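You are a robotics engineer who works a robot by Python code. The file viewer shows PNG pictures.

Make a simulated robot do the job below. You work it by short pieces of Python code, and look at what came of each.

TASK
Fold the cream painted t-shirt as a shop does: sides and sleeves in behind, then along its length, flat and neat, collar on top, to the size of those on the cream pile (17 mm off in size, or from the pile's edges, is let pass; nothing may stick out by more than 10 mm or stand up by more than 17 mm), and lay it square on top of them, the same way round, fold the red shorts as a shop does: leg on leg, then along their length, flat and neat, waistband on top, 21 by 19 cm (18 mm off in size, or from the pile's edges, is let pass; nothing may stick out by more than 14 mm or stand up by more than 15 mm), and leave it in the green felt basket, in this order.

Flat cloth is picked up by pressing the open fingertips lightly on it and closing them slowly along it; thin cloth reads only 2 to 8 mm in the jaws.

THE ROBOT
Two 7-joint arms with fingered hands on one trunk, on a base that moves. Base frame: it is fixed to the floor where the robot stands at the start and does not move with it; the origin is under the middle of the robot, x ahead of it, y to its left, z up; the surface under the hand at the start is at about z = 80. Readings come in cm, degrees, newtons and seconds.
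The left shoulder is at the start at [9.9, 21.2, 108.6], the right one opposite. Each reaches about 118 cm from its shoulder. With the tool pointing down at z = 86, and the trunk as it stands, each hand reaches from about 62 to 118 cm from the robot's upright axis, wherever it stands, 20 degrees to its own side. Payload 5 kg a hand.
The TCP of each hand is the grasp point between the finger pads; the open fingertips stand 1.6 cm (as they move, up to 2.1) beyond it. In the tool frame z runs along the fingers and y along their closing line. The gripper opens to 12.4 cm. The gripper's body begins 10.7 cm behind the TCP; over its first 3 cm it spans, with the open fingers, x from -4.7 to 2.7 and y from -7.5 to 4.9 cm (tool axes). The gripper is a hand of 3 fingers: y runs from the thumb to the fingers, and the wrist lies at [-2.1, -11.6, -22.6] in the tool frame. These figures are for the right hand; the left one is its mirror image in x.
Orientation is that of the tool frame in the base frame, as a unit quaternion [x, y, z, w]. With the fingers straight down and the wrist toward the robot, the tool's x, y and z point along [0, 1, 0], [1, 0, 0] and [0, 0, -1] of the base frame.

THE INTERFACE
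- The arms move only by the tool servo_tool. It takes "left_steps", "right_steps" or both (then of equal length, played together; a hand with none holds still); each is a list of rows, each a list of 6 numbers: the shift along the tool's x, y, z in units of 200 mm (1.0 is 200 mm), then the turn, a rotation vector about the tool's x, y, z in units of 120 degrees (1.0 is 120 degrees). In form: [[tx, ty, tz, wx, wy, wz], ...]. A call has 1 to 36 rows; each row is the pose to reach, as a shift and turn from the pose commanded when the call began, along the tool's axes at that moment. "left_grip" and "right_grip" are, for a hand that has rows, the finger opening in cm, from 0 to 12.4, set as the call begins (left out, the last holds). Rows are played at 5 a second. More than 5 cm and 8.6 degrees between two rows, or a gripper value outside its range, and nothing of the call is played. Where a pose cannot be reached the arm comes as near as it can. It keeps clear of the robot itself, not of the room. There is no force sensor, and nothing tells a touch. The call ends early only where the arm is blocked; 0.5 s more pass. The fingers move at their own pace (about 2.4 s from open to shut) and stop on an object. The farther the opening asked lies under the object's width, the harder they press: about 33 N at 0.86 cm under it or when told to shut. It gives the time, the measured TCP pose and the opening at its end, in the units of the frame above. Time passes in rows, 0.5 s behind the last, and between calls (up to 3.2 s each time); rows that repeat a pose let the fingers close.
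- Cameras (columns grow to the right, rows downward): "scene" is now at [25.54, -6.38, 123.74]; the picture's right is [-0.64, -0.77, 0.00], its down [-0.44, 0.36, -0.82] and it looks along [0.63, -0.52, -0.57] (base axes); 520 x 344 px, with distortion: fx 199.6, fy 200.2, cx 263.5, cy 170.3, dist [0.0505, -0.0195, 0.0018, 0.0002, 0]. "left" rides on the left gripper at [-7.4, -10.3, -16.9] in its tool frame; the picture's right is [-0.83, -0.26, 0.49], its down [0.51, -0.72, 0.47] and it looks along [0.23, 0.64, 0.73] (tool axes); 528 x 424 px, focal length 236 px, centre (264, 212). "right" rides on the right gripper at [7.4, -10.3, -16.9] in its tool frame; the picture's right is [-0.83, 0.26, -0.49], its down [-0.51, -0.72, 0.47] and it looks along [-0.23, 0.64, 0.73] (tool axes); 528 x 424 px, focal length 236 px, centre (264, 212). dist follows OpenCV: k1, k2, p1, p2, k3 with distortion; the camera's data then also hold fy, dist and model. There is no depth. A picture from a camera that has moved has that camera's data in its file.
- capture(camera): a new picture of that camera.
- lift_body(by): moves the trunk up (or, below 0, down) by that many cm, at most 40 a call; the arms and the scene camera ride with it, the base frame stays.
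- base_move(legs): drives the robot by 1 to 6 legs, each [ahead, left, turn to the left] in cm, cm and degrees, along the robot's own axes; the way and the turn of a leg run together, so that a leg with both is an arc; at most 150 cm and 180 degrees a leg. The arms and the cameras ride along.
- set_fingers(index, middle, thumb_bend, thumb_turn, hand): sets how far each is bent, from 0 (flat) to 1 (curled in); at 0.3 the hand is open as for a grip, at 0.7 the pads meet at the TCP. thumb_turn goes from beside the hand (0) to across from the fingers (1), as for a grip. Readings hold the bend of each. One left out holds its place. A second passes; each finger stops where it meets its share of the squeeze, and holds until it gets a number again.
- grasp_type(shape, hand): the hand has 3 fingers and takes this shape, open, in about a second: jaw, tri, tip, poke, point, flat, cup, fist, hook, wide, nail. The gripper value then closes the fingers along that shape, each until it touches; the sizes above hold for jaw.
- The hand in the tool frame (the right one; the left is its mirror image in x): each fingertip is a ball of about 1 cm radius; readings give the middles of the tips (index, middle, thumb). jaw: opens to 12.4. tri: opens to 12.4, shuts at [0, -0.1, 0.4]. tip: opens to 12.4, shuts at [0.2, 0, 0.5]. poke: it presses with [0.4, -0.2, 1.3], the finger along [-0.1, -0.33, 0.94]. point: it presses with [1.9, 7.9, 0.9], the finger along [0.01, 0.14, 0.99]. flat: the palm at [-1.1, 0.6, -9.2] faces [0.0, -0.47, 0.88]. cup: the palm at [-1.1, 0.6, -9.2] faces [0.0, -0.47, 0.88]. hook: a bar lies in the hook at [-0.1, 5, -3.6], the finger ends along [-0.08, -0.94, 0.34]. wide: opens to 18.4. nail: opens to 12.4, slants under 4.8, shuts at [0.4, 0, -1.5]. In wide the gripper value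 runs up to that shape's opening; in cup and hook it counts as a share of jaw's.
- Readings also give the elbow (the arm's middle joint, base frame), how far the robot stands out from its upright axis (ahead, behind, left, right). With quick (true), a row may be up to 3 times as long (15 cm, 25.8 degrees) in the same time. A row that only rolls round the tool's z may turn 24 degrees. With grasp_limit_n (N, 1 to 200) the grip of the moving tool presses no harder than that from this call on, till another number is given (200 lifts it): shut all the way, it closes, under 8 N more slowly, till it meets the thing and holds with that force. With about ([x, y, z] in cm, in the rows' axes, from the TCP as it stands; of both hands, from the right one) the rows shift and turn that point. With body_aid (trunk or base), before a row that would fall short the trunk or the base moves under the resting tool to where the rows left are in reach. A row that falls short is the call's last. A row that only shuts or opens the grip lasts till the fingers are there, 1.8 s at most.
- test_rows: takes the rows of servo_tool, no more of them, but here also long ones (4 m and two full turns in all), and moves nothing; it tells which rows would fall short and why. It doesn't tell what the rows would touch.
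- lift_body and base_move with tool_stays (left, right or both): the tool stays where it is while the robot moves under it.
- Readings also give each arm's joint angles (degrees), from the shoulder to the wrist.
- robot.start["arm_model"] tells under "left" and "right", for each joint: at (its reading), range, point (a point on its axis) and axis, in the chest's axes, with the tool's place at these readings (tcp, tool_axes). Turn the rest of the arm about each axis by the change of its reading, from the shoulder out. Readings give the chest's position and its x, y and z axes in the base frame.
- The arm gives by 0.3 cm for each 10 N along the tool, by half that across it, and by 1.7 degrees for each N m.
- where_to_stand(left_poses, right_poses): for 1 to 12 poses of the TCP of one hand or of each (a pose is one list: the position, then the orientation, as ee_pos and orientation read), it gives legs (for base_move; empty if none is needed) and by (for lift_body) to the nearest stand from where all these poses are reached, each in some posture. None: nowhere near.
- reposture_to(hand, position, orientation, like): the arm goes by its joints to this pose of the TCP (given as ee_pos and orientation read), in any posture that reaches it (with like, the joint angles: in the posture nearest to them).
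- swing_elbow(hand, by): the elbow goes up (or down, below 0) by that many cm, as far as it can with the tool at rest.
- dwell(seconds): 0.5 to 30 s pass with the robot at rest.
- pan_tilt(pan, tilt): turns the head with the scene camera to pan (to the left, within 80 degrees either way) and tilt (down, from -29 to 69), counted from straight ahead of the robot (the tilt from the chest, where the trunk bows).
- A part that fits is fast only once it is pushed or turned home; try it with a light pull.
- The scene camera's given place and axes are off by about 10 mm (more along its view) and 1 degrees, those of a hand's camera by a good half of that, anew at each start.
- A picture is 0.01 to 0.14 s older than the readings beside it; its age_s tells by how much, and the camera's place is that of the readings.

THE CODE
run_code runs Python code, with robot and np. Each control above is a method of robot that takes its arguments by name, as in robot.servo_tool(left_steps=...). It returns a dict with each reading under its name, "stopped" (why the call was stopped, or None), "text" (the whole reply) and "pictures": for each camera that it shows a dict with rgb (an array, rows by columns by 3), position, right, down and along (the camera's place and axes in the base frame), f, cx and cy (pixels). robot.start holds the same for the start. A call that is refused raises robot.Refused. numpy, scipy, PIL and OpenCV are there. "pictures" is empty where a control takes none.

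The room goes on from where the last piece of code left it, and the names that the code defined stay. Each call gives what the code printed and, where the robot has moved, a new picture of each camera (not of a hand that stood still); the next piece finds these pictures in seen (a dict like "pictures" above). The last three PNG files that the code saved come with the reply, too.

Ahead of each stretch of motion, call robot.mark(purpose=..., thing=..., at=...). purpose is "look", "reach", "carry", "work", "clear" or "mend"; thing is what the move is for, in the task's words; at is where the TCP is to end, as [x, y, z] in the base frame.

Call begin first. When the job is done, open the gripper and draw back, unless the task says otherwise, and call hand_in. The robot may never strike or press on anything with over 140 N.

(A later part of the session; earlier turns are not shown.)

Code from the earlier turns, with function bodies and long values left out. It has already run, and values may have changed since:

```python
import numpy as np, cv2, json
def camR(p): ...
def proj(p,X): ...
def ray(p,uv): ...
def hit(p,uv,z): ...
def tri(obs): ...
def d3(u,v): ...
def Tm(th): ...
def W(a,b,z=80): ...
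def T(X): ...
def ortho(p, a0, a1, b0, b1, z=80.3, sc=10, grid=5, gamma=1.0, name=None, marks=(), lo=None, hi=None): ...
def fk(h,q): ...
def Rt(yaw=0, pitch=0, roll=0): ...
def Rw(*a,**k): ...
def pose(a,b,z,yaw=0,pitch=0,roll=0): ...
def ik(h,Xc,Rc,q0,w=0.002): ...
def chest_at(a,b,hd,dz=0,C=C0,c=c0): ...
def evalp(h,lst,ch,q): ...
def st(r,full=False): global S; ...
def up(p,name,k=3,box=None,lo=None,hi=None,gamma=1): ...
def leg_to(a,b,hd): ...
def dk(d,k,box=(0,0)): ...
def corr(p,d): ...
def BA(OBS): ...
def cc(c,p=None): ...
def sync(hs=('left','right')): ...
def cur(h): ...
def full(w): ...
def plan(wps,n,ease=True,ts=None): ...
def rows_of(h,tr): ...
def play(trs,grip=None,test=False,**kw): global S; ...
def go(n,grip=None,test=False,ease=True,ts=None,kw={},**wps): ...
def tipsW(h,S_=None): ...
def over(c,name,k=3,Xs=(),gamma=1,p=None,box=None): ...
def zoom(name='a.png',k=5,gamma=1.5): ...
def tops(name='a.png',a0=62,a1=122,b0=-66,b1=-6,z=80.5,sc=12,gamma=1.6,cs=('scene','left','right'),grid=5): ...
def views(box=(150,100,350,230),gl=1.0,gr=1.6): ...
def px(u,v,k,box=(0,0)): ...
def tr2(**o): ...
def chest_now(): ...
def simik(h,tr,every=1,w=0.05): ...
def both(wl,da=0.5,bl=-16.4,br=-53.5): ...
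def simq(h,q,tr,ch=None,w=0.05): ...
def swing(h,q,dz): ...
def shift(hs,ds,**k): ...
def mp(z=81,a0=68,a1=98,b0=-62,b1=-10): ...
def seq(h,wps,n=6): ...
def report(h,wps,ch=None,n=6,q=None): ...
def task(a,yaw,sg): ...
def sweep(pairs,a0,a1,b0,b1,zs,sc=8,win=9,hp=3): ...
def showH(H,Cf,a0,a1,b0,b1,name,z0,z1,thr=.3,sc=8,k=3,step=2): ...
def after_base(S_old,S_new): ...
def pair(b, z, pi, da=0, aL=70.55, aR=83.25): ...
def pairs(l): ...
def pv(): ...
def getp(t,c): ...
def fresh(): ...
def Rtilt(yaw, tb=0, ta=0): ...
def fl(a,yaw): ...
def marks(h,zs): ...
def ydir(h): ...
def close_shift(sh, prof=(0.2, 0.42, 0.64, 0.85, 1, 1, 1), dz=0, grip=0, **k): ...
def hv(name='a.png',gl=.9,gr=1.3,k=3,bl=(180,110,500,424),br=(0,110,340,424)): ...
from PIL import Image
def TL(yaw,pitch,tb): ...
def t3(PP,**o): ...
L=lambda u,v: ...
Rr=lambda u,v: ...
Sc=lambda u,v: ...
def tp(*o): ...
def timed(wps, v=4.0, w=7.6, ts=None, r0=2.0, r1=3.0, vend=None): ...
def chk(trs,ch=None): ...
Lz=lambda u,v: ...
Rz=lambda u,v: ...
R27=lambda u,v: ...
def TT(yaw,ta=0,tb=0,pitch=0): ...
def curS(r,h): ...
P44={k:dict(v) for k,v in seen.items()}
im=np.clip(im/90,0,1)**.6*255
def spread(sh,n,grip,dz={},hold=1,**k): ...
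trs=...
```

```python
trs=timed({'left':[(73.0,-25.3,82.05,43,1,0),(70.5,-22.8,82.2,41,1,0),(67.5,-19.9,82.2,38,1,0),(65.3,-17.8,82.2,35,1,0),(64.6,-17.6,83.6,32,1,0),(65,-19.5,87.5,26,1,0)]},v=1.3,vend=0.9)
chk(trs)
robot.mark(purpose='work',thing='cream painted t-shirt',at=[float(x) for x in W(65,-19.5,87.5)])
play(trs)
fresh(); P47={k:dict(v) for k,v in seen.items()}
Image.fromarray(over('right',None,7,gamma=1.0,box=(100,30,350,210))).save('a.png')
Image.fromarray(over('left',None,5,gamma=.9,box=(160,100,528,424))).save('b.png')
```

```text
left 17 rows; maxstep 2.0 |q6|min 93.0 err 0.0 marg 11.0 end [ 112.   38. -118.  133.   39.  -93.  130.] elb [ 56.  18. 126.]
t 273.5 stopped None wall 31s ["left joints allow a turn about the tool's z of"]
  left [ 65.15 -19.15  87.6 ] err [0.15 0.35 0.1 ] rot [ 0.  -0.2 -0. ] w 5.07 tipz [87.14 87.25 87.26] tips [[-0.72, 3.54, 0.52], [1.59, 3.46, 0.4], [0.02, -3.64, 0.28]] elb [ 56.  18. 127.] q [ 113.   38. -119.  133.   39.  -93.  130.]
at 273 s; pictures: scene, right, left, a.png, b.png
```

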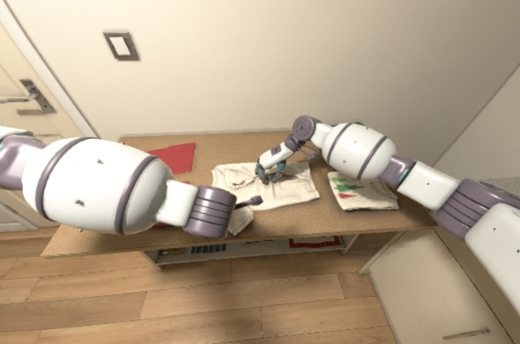

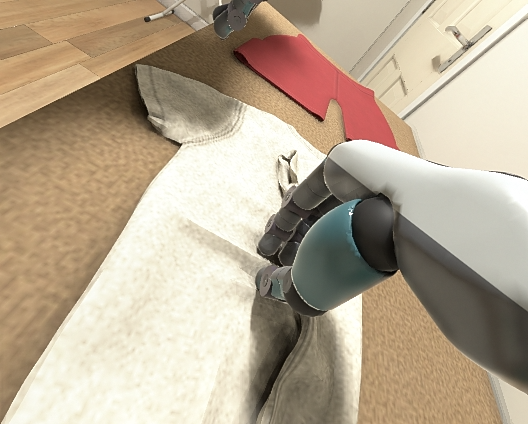

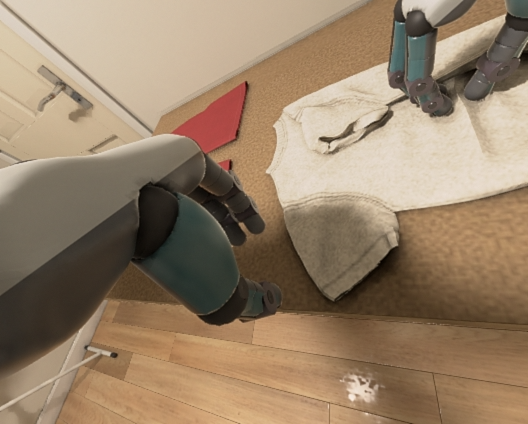

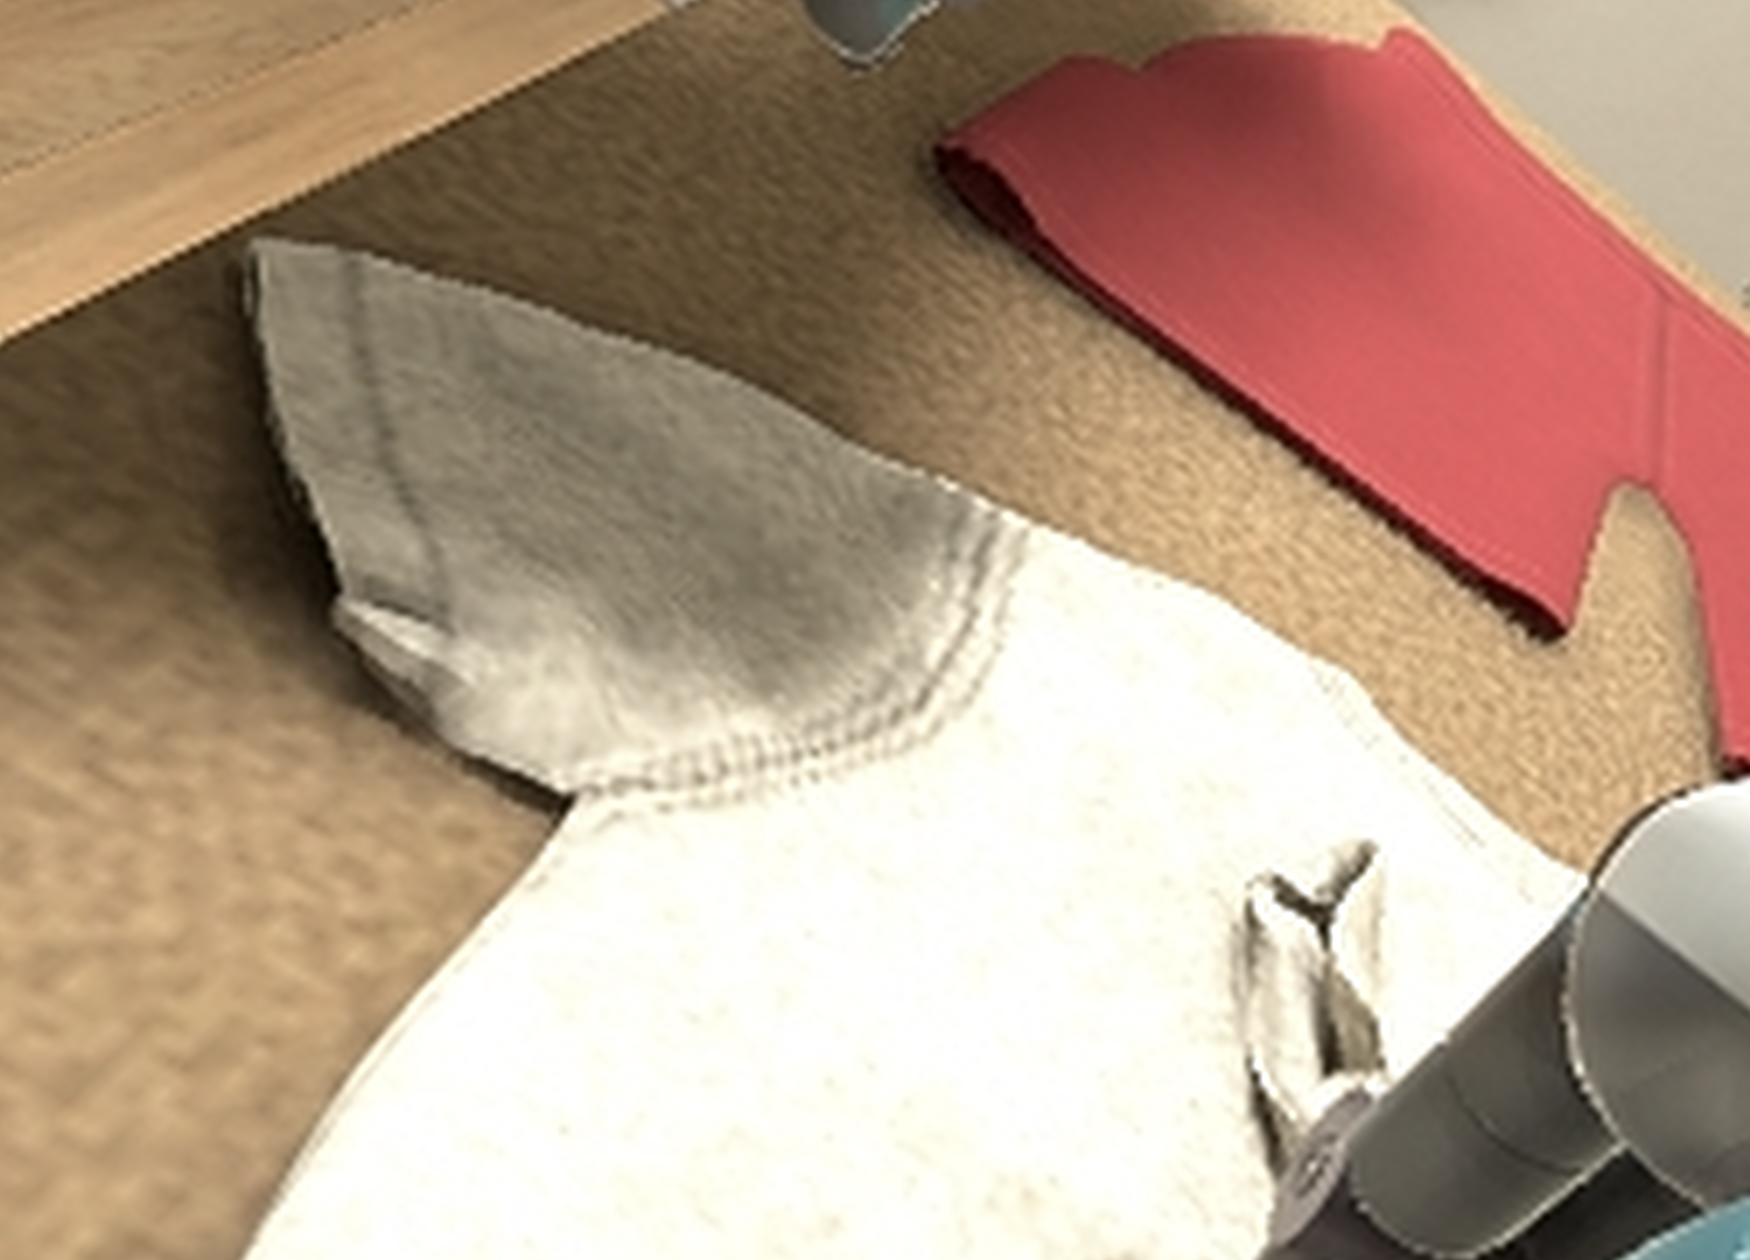

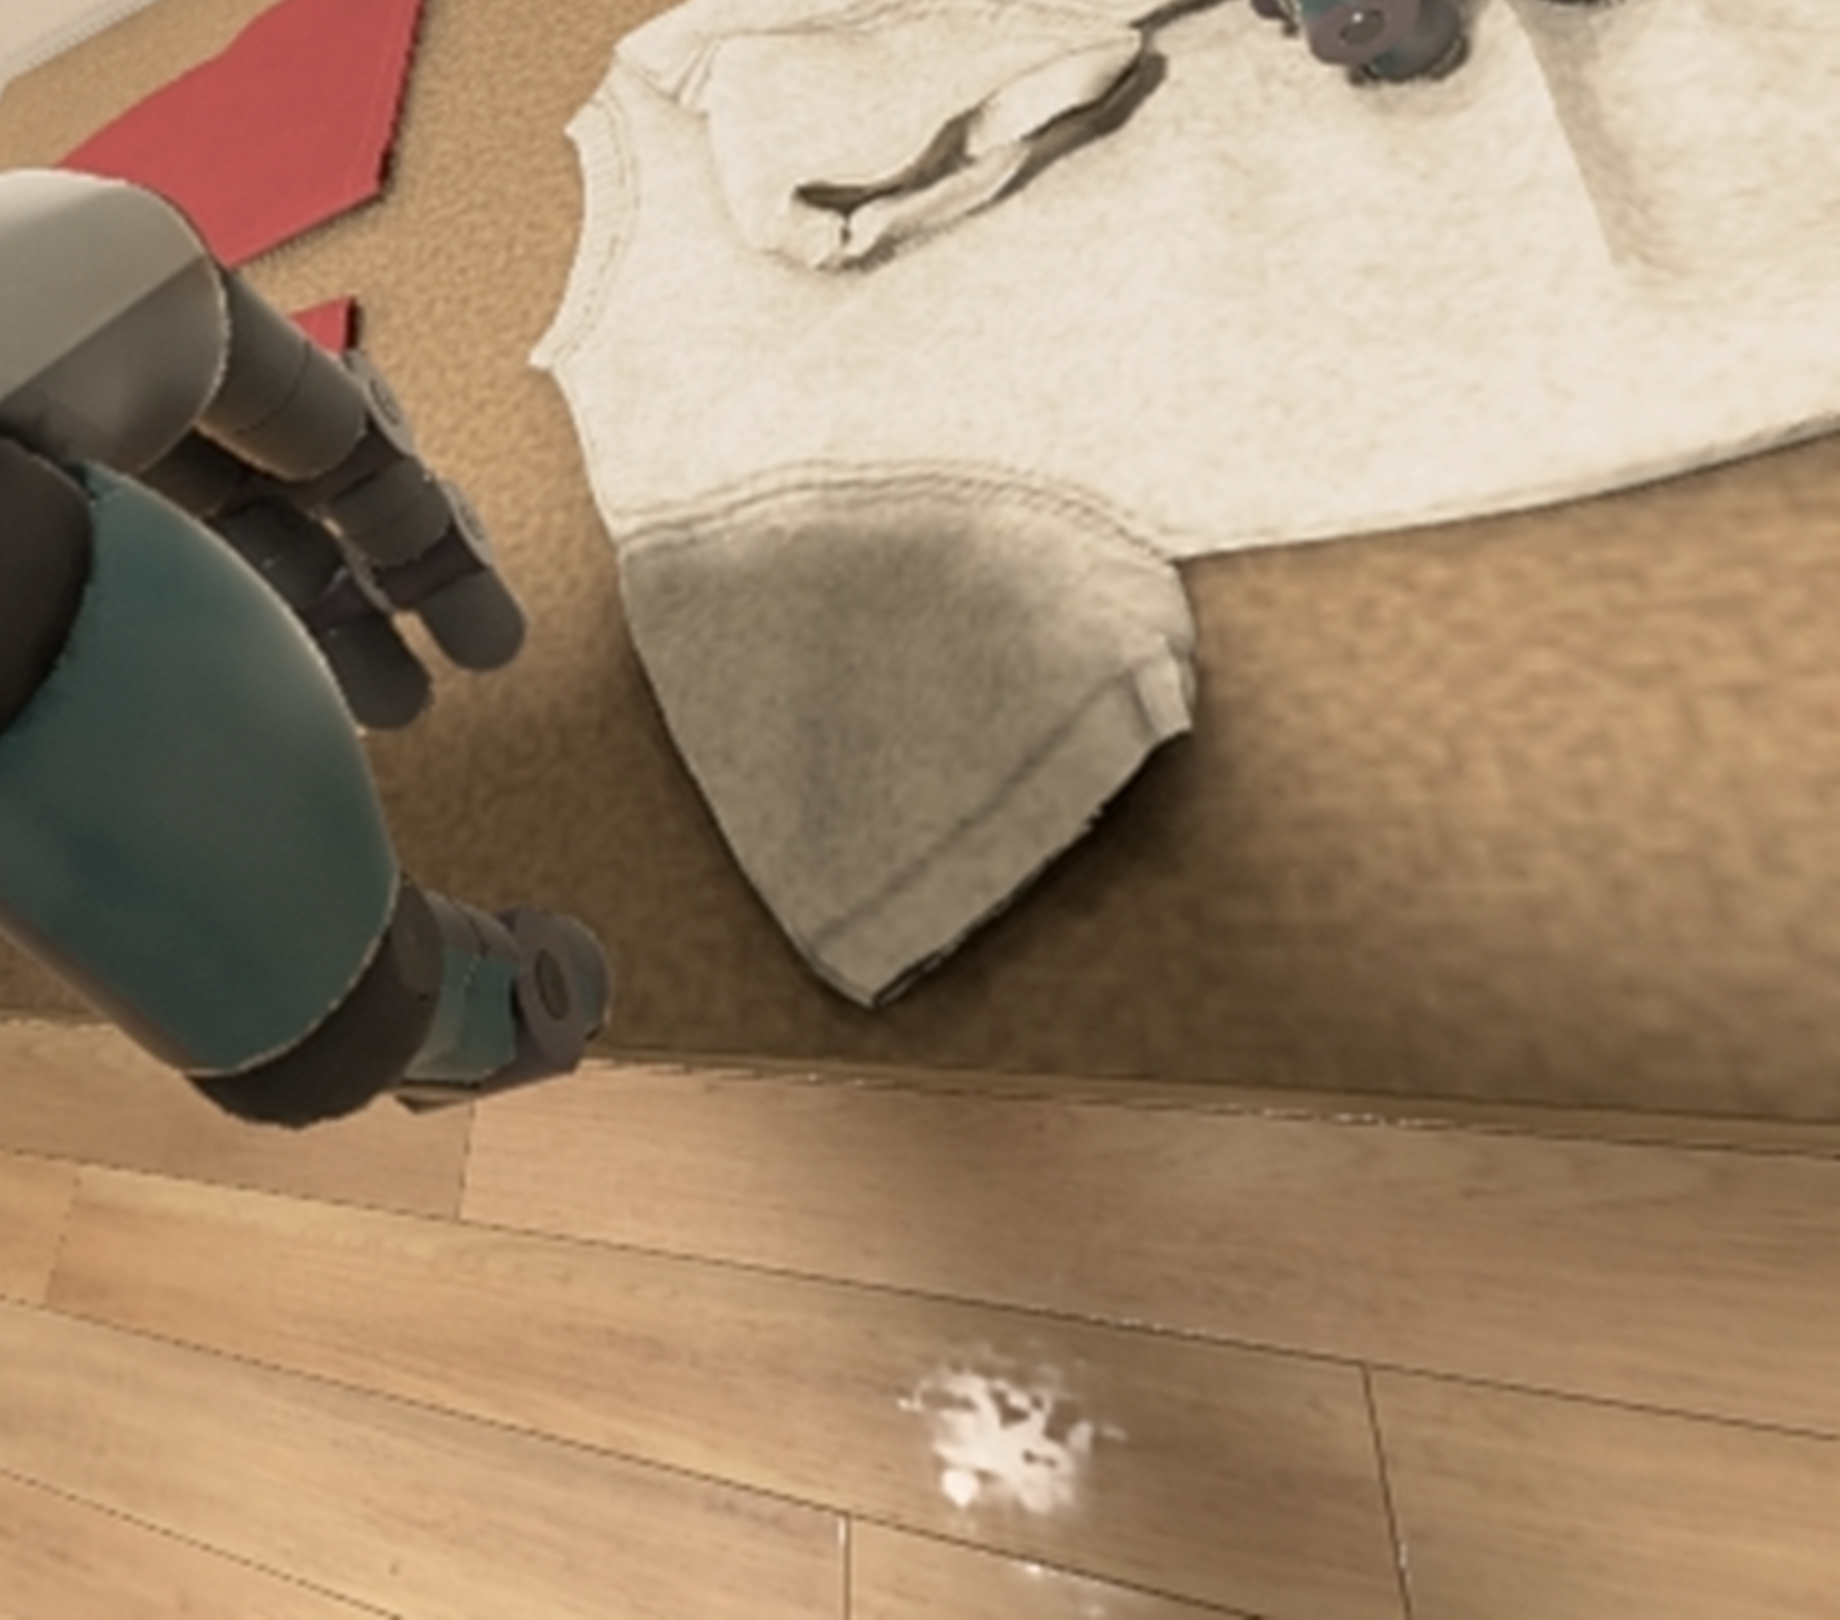

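```python
ims=[ortho(cc(c,P47[c]),58,100,-62,-8,z=80.8,sc=18,grid=2,gamma=g) for c,g in (('scene',1.5),('left',1.5))]
Image.fromarray(np.vstack(ims)).save('a.png')
Lb=(160,100);Rb=(100,30)
for nm,l,r in (('tip',(873,1005),(255,242)),('undercuff',(1190,730),(335,618)),('armpit',(1175,558),(575,797)),('shoulder',(622,550),(990,505)),('far sleeve slit',(847,212),(1325,918))):
    print(nm,tp((P47,'left',px(*l,5,Lb)),(P47,'right',px(*r,7,Rb))))
```

```text
tip ([62.92, -24.23, 80.92], [[-0.4, -0.5], [-0.6, 0.0]])
undercuff ([67.95, -30.2, 80.84], [[0.1, 0.1], [0.1, 0.0]])
armpit ([71.77, -30.4, 80.57], [[-0.0, -0.0], [-0.0, 0.0]])
shoulder ([73.93, -17.99, 81.07], [[-0.1, -0.1], [-0.1, 0.1]])
far sleeve slit ([82.86, -24.15, 81.86], [[-0.2, -0.3], [-0.3, 0.2]])
at 273 s; pictures: a.png
```

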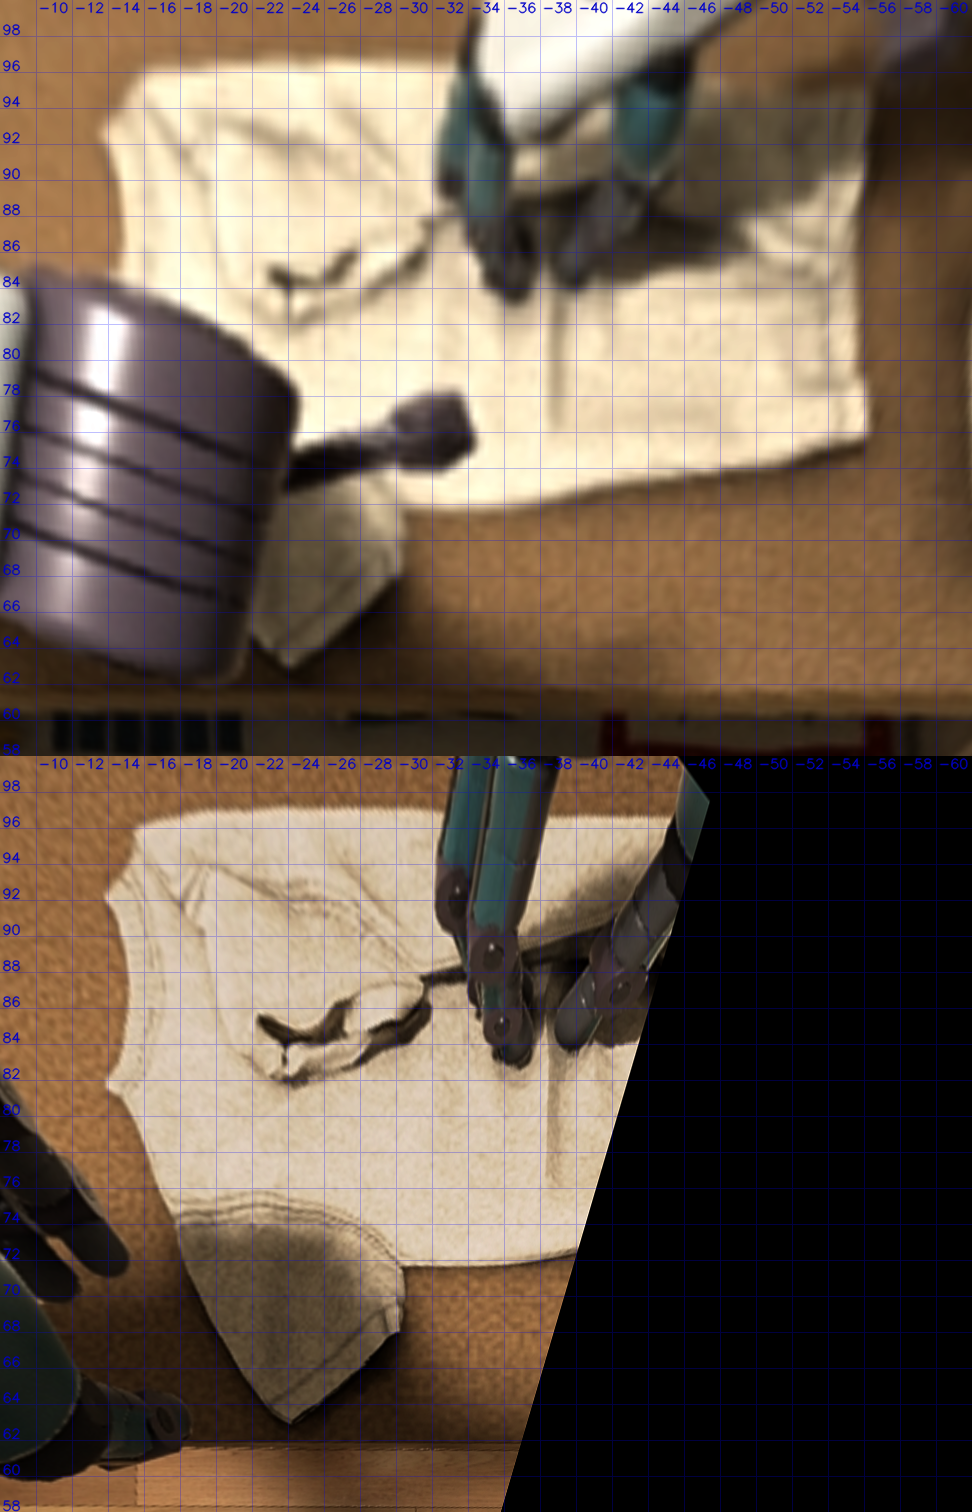

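```python
trs=timed({'left':[(66.3,-22.8,86.6,10,1,0),(67.1,-24.6,84,0,1,0),(67.15,-24.7,82.3,0,1,0),(67.15,-24.7,81.55,0,1,0)],
 'right':[(84.2,-38.3,84.5,89,1,0),(81,-43,87.5,86,0,0),(76.5,-48.5,88.8,82,0,0),(75,-50,89,80,0,0)]},v=2.2,vend=0.6,r0=1.5,ts=[.3,.62,.85,1])
chk(trs)
robot.mark(purpose='reach',thing='cream painted t-shirt',at=[float(x) for x in W(67.15,-24.7,81.55)])
play(trs,grip={'left':4.5,'right':3})
fresh(); P48={k:dict(v) for k,v in seen.items()}
Image.fromarray(over('right',None,4,gamma=1.3,box=(10,0,450,390))).save('a.png')
Image.fromarray(over('left',None,5,gamma=.9,box=(160,100,528,424))).save('b.png')
```

```text
left 14 rows; maxstep 5.0 |q6|min 75.0 err 0.1 marg 11.0 end [ 110.   35. -124.  127.   26.  -75.  113.] elb [ 58.  17. 125.]
right 14 rows; maxstep 3.0 |q6|min 62.0 err 0.0 marg 39.0 end [ 74.  57. -61. 105.  94. -62. -43.] elb [ 40. -89. 112.]
t 276.6 stopped None wall 18s ["left joints allow a turn about the tool's z of", "right joints allow a turn about the tool's z of"]
  left [ 67.2  -24.54  81.72] err [0.05 0.16 0.17] rot [ 0.5 -0.2  0. ] w 4.46 tipz [81.19 81.27 81.32] tips [[-0.84, 3.25, 0.56], [1.56, 3.18, 0.47], [0.04, -3.29, 0.37]] elb [ 58.  17. 125.] q [ 111.   35. -124.  127.   27.  -74.  113.]
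  right [ 75.   -50.09  89.02] err [ 0.   -0.09  0.02] rot [ 0.1 -0.1 -0.4] w 2.97 tipz [88.6  88.59 88.61] tips [[0.75, 2.49, 0.41], [-1.52, 2.51, 0.43], [-0.03, -2.52, 0.41]] elb [ 41. -90. 112.] q [ 74.  57. -60. 105.  94. -63. -43.]
at 277 s; pictures: scene, right, left, a.png, b.png
```

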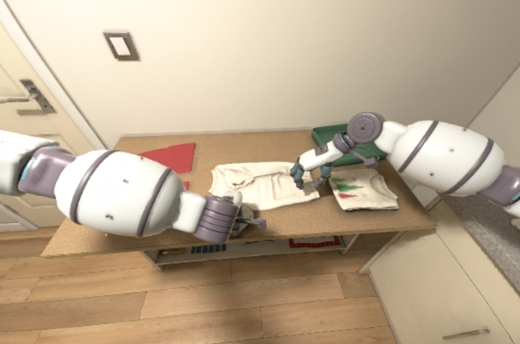

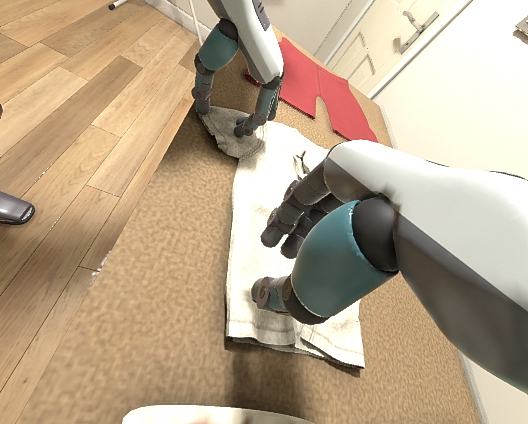

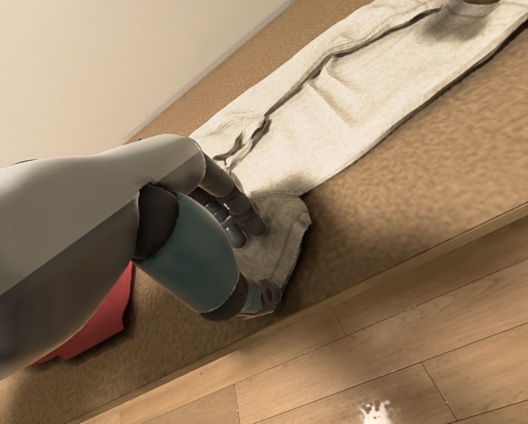

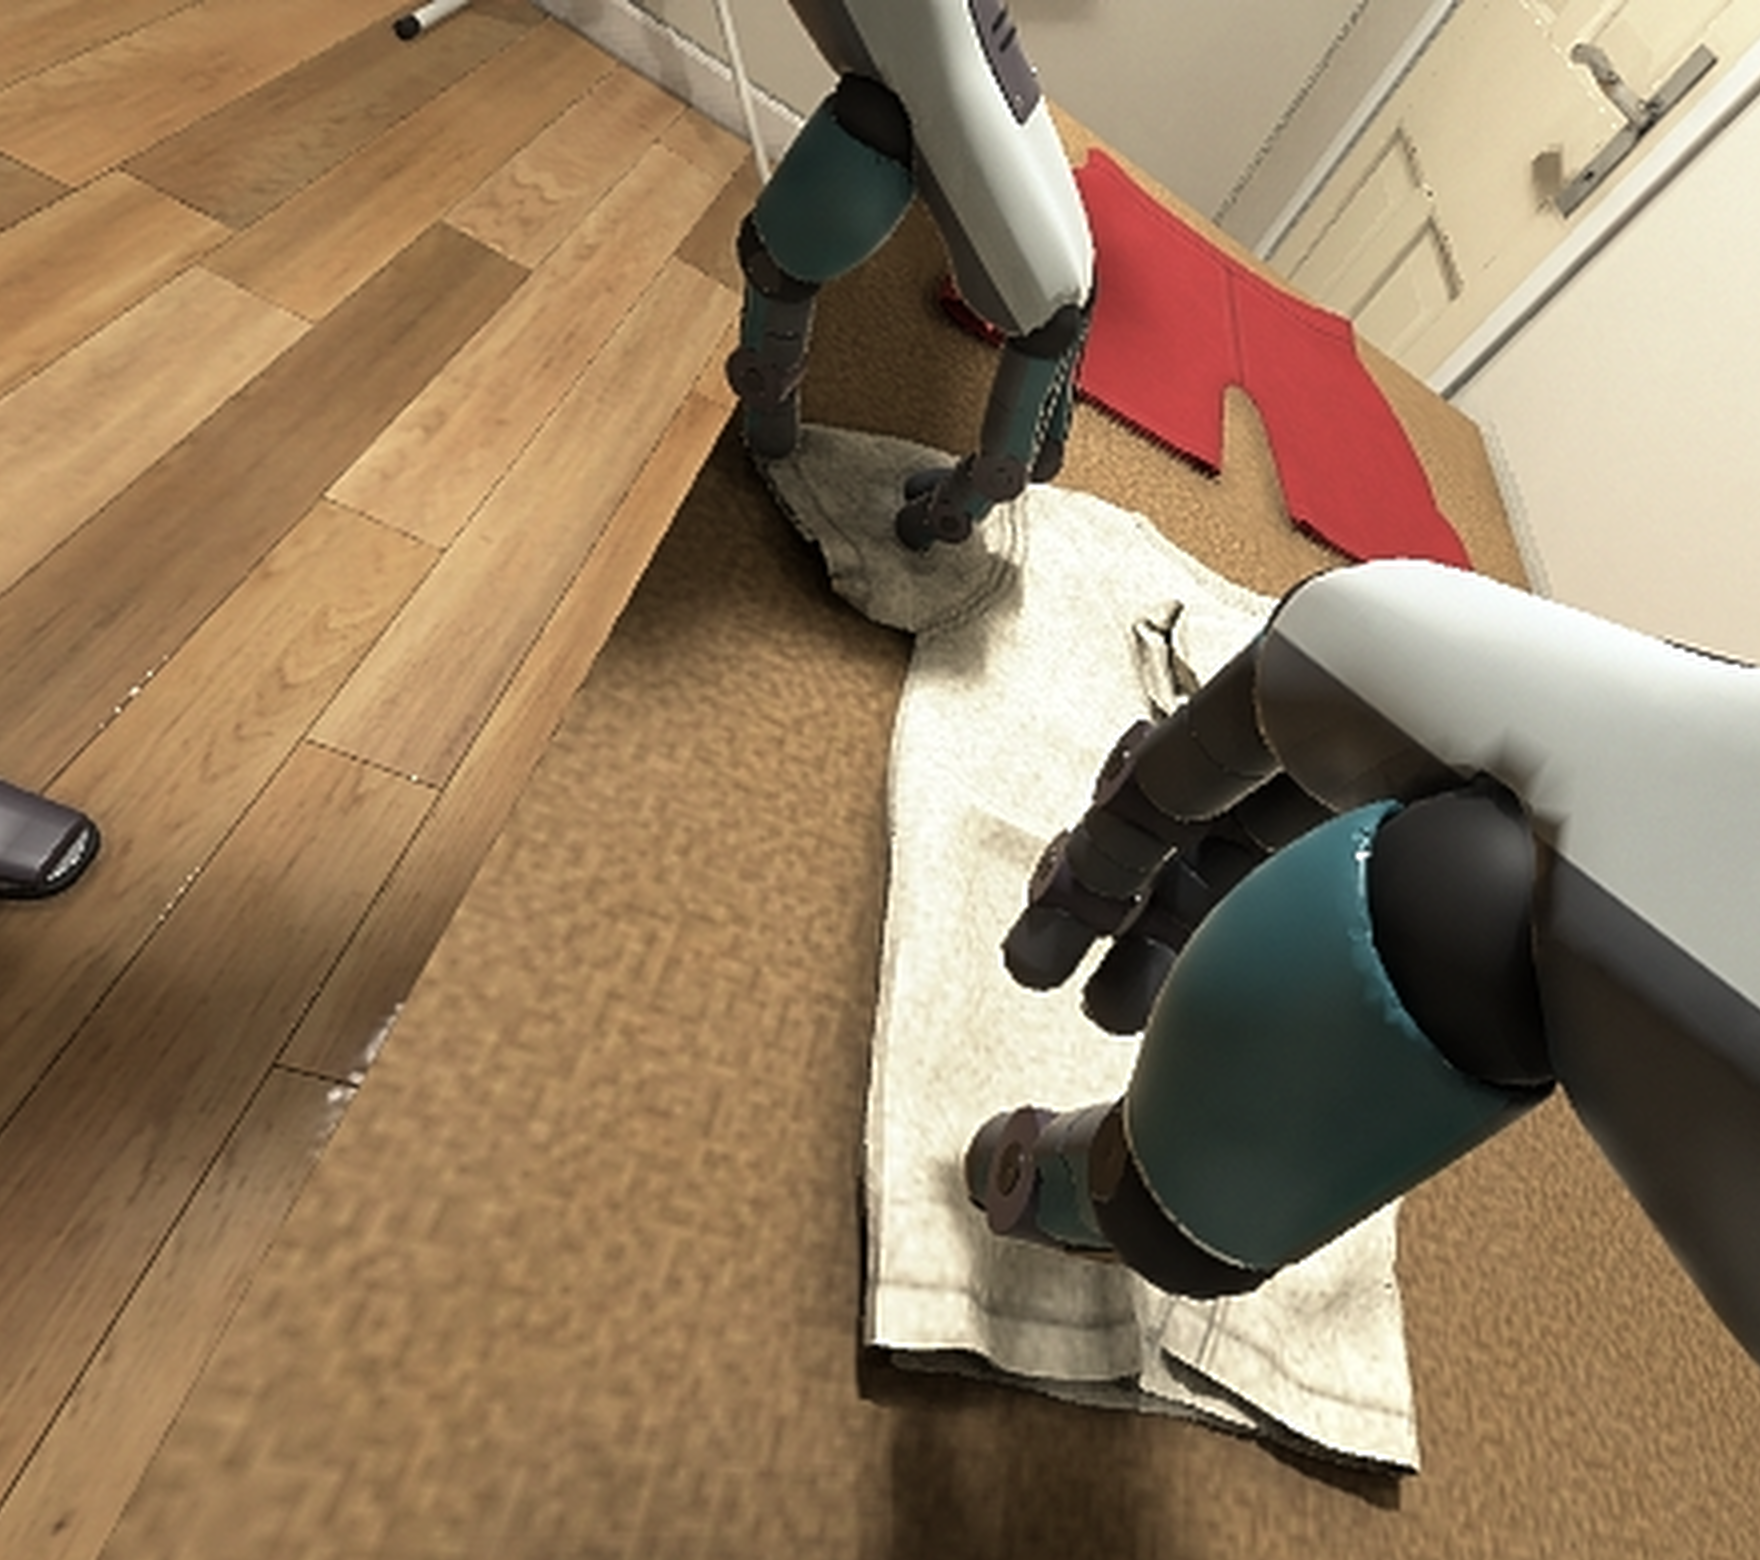

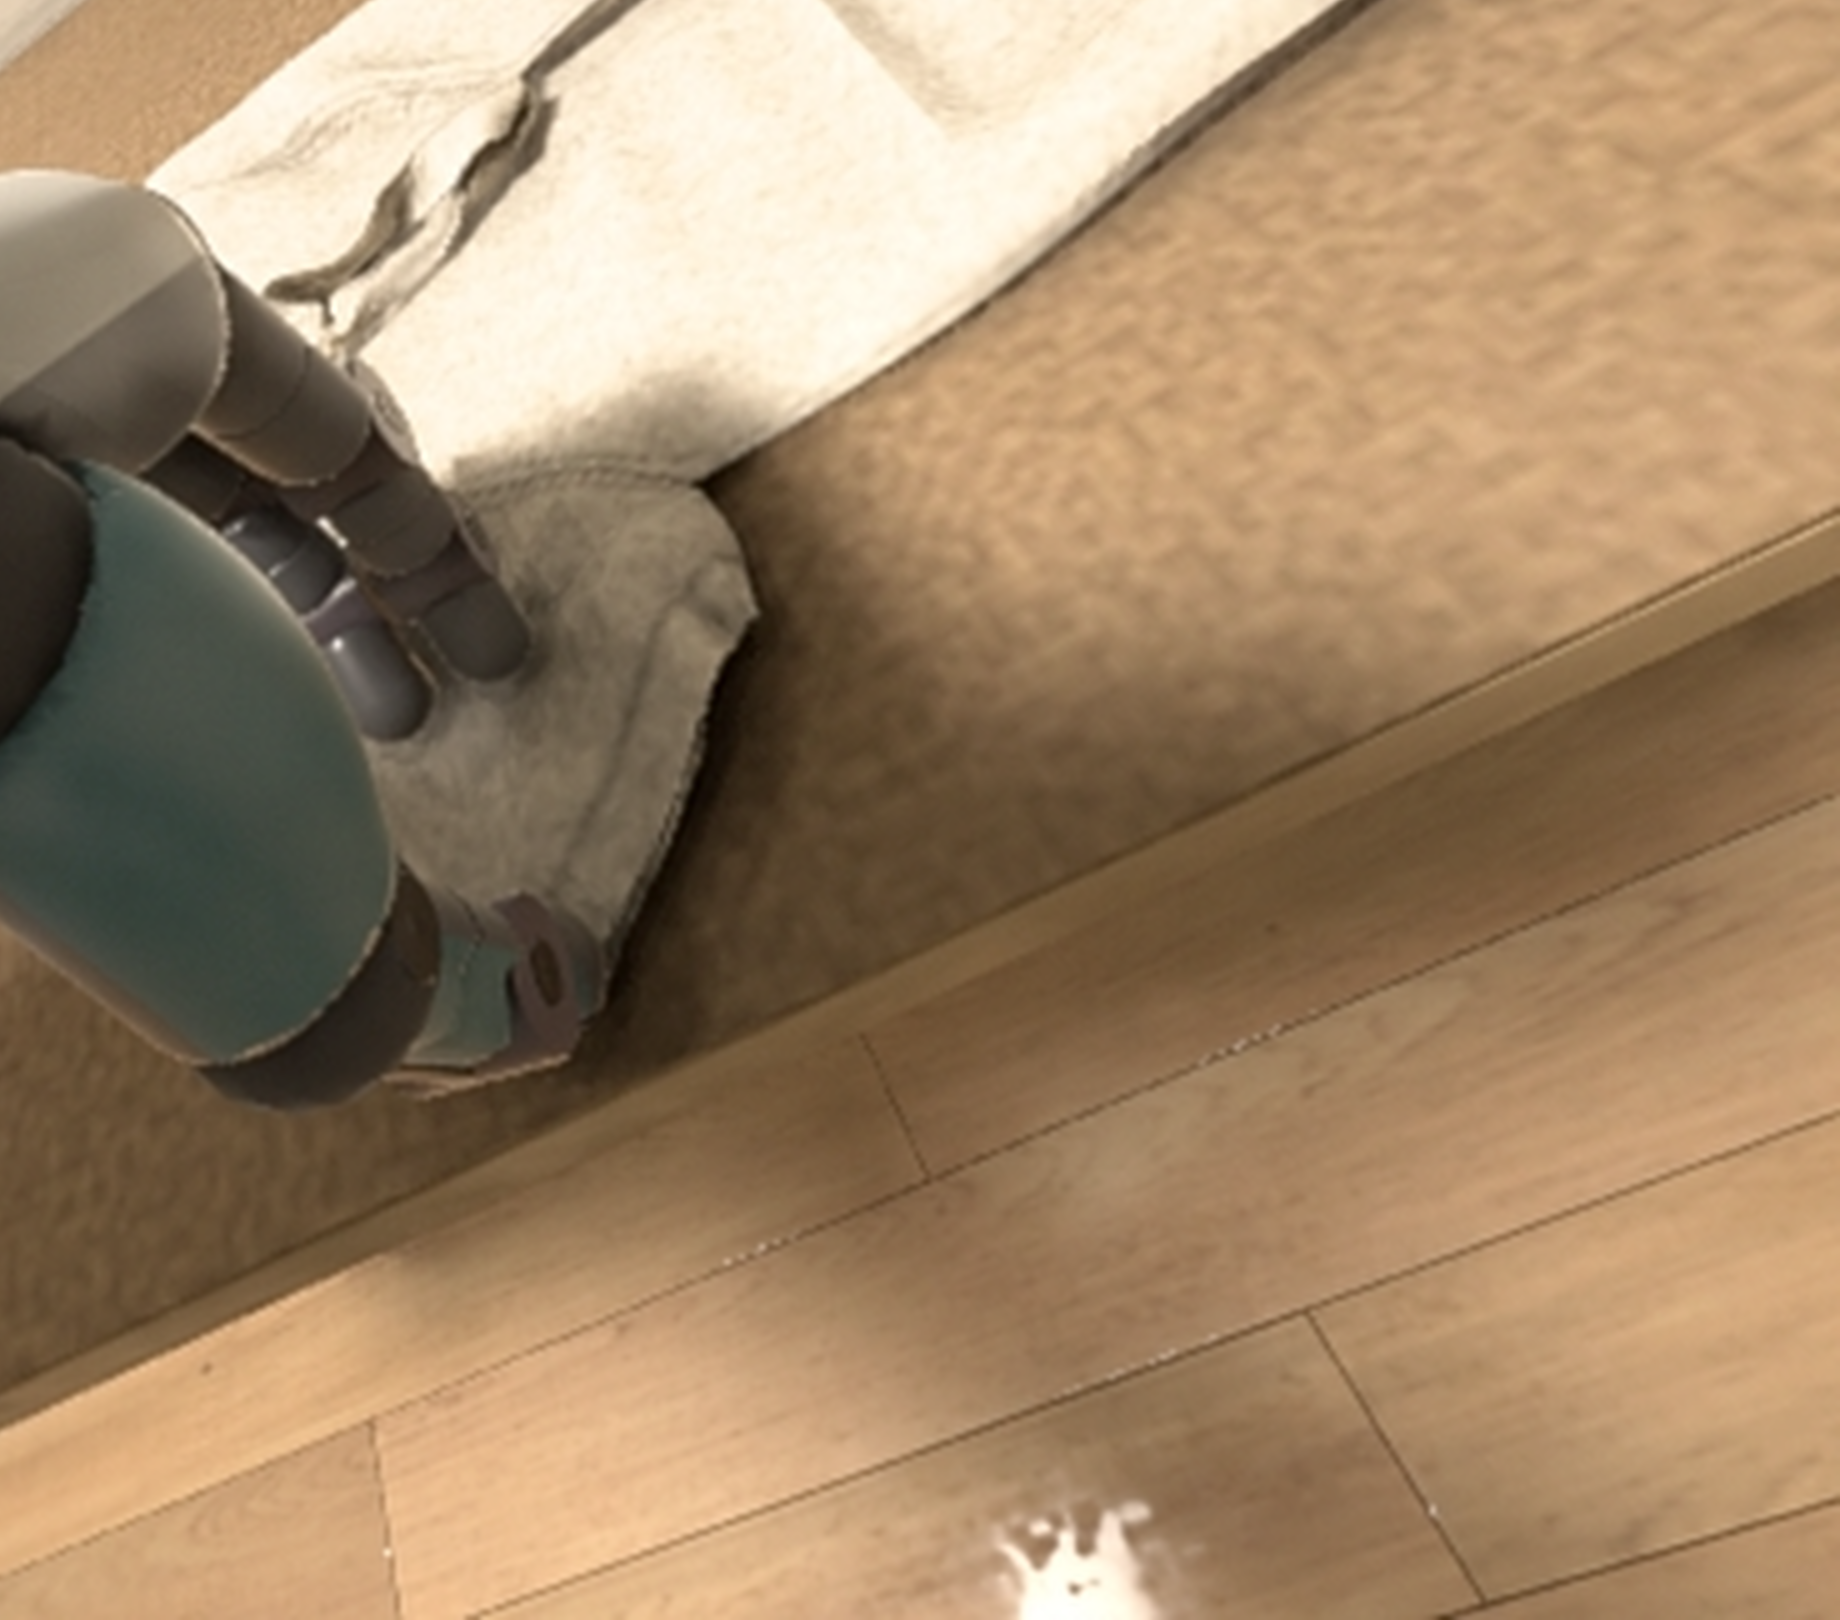

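```python
robot.mark(purpose='reach',thing='cream painted t-shirt',at=[float(x) for x in W(69.2,-24.7,81.65)])
close_shift({'left':2.1},prof=(.23,.47,.71,.92,1,1,1),dz=0.1,grasp_limit_n=25)
fresh(); P49={k:dict(v) for k,v in seen.items()}
im=P49['right']['rgb'][315:385,215:375].astype(float)
Image.fromarray((np.clip(im/255,0,1)**.6*255).astype(np.uint8)).resize((1920,840),Image.BICUBIC).save('a.png')
Image.fromarray(np.hstack([over('left',None,6,gamma=.9,box=(190,170,340,330)),over('right',None,12,gamma=.9,box=(190,90,270,170))])).save('b.png')
```

```text
t 278.5 stopped None wall 16s ["left joints allow a turn about the tool's z of"]
  left [ 69.15 -24.48  81.73] err [-0.1   0.22  0.08] rot [ 0.2  0.2 -0.1] w 0.91 tipz [81.24 81.26 81.31] tips [[-0.85, 0.32, 0.49], [1.58, 0.49, 0.48], [0.04, -3.29, 0.37]] elb [ 58.  16. 126.] q [ 112.   35. -124.  125.   28.  -72.  112.]
at 279 s; pictures: scene, left, a.png, b.png
```

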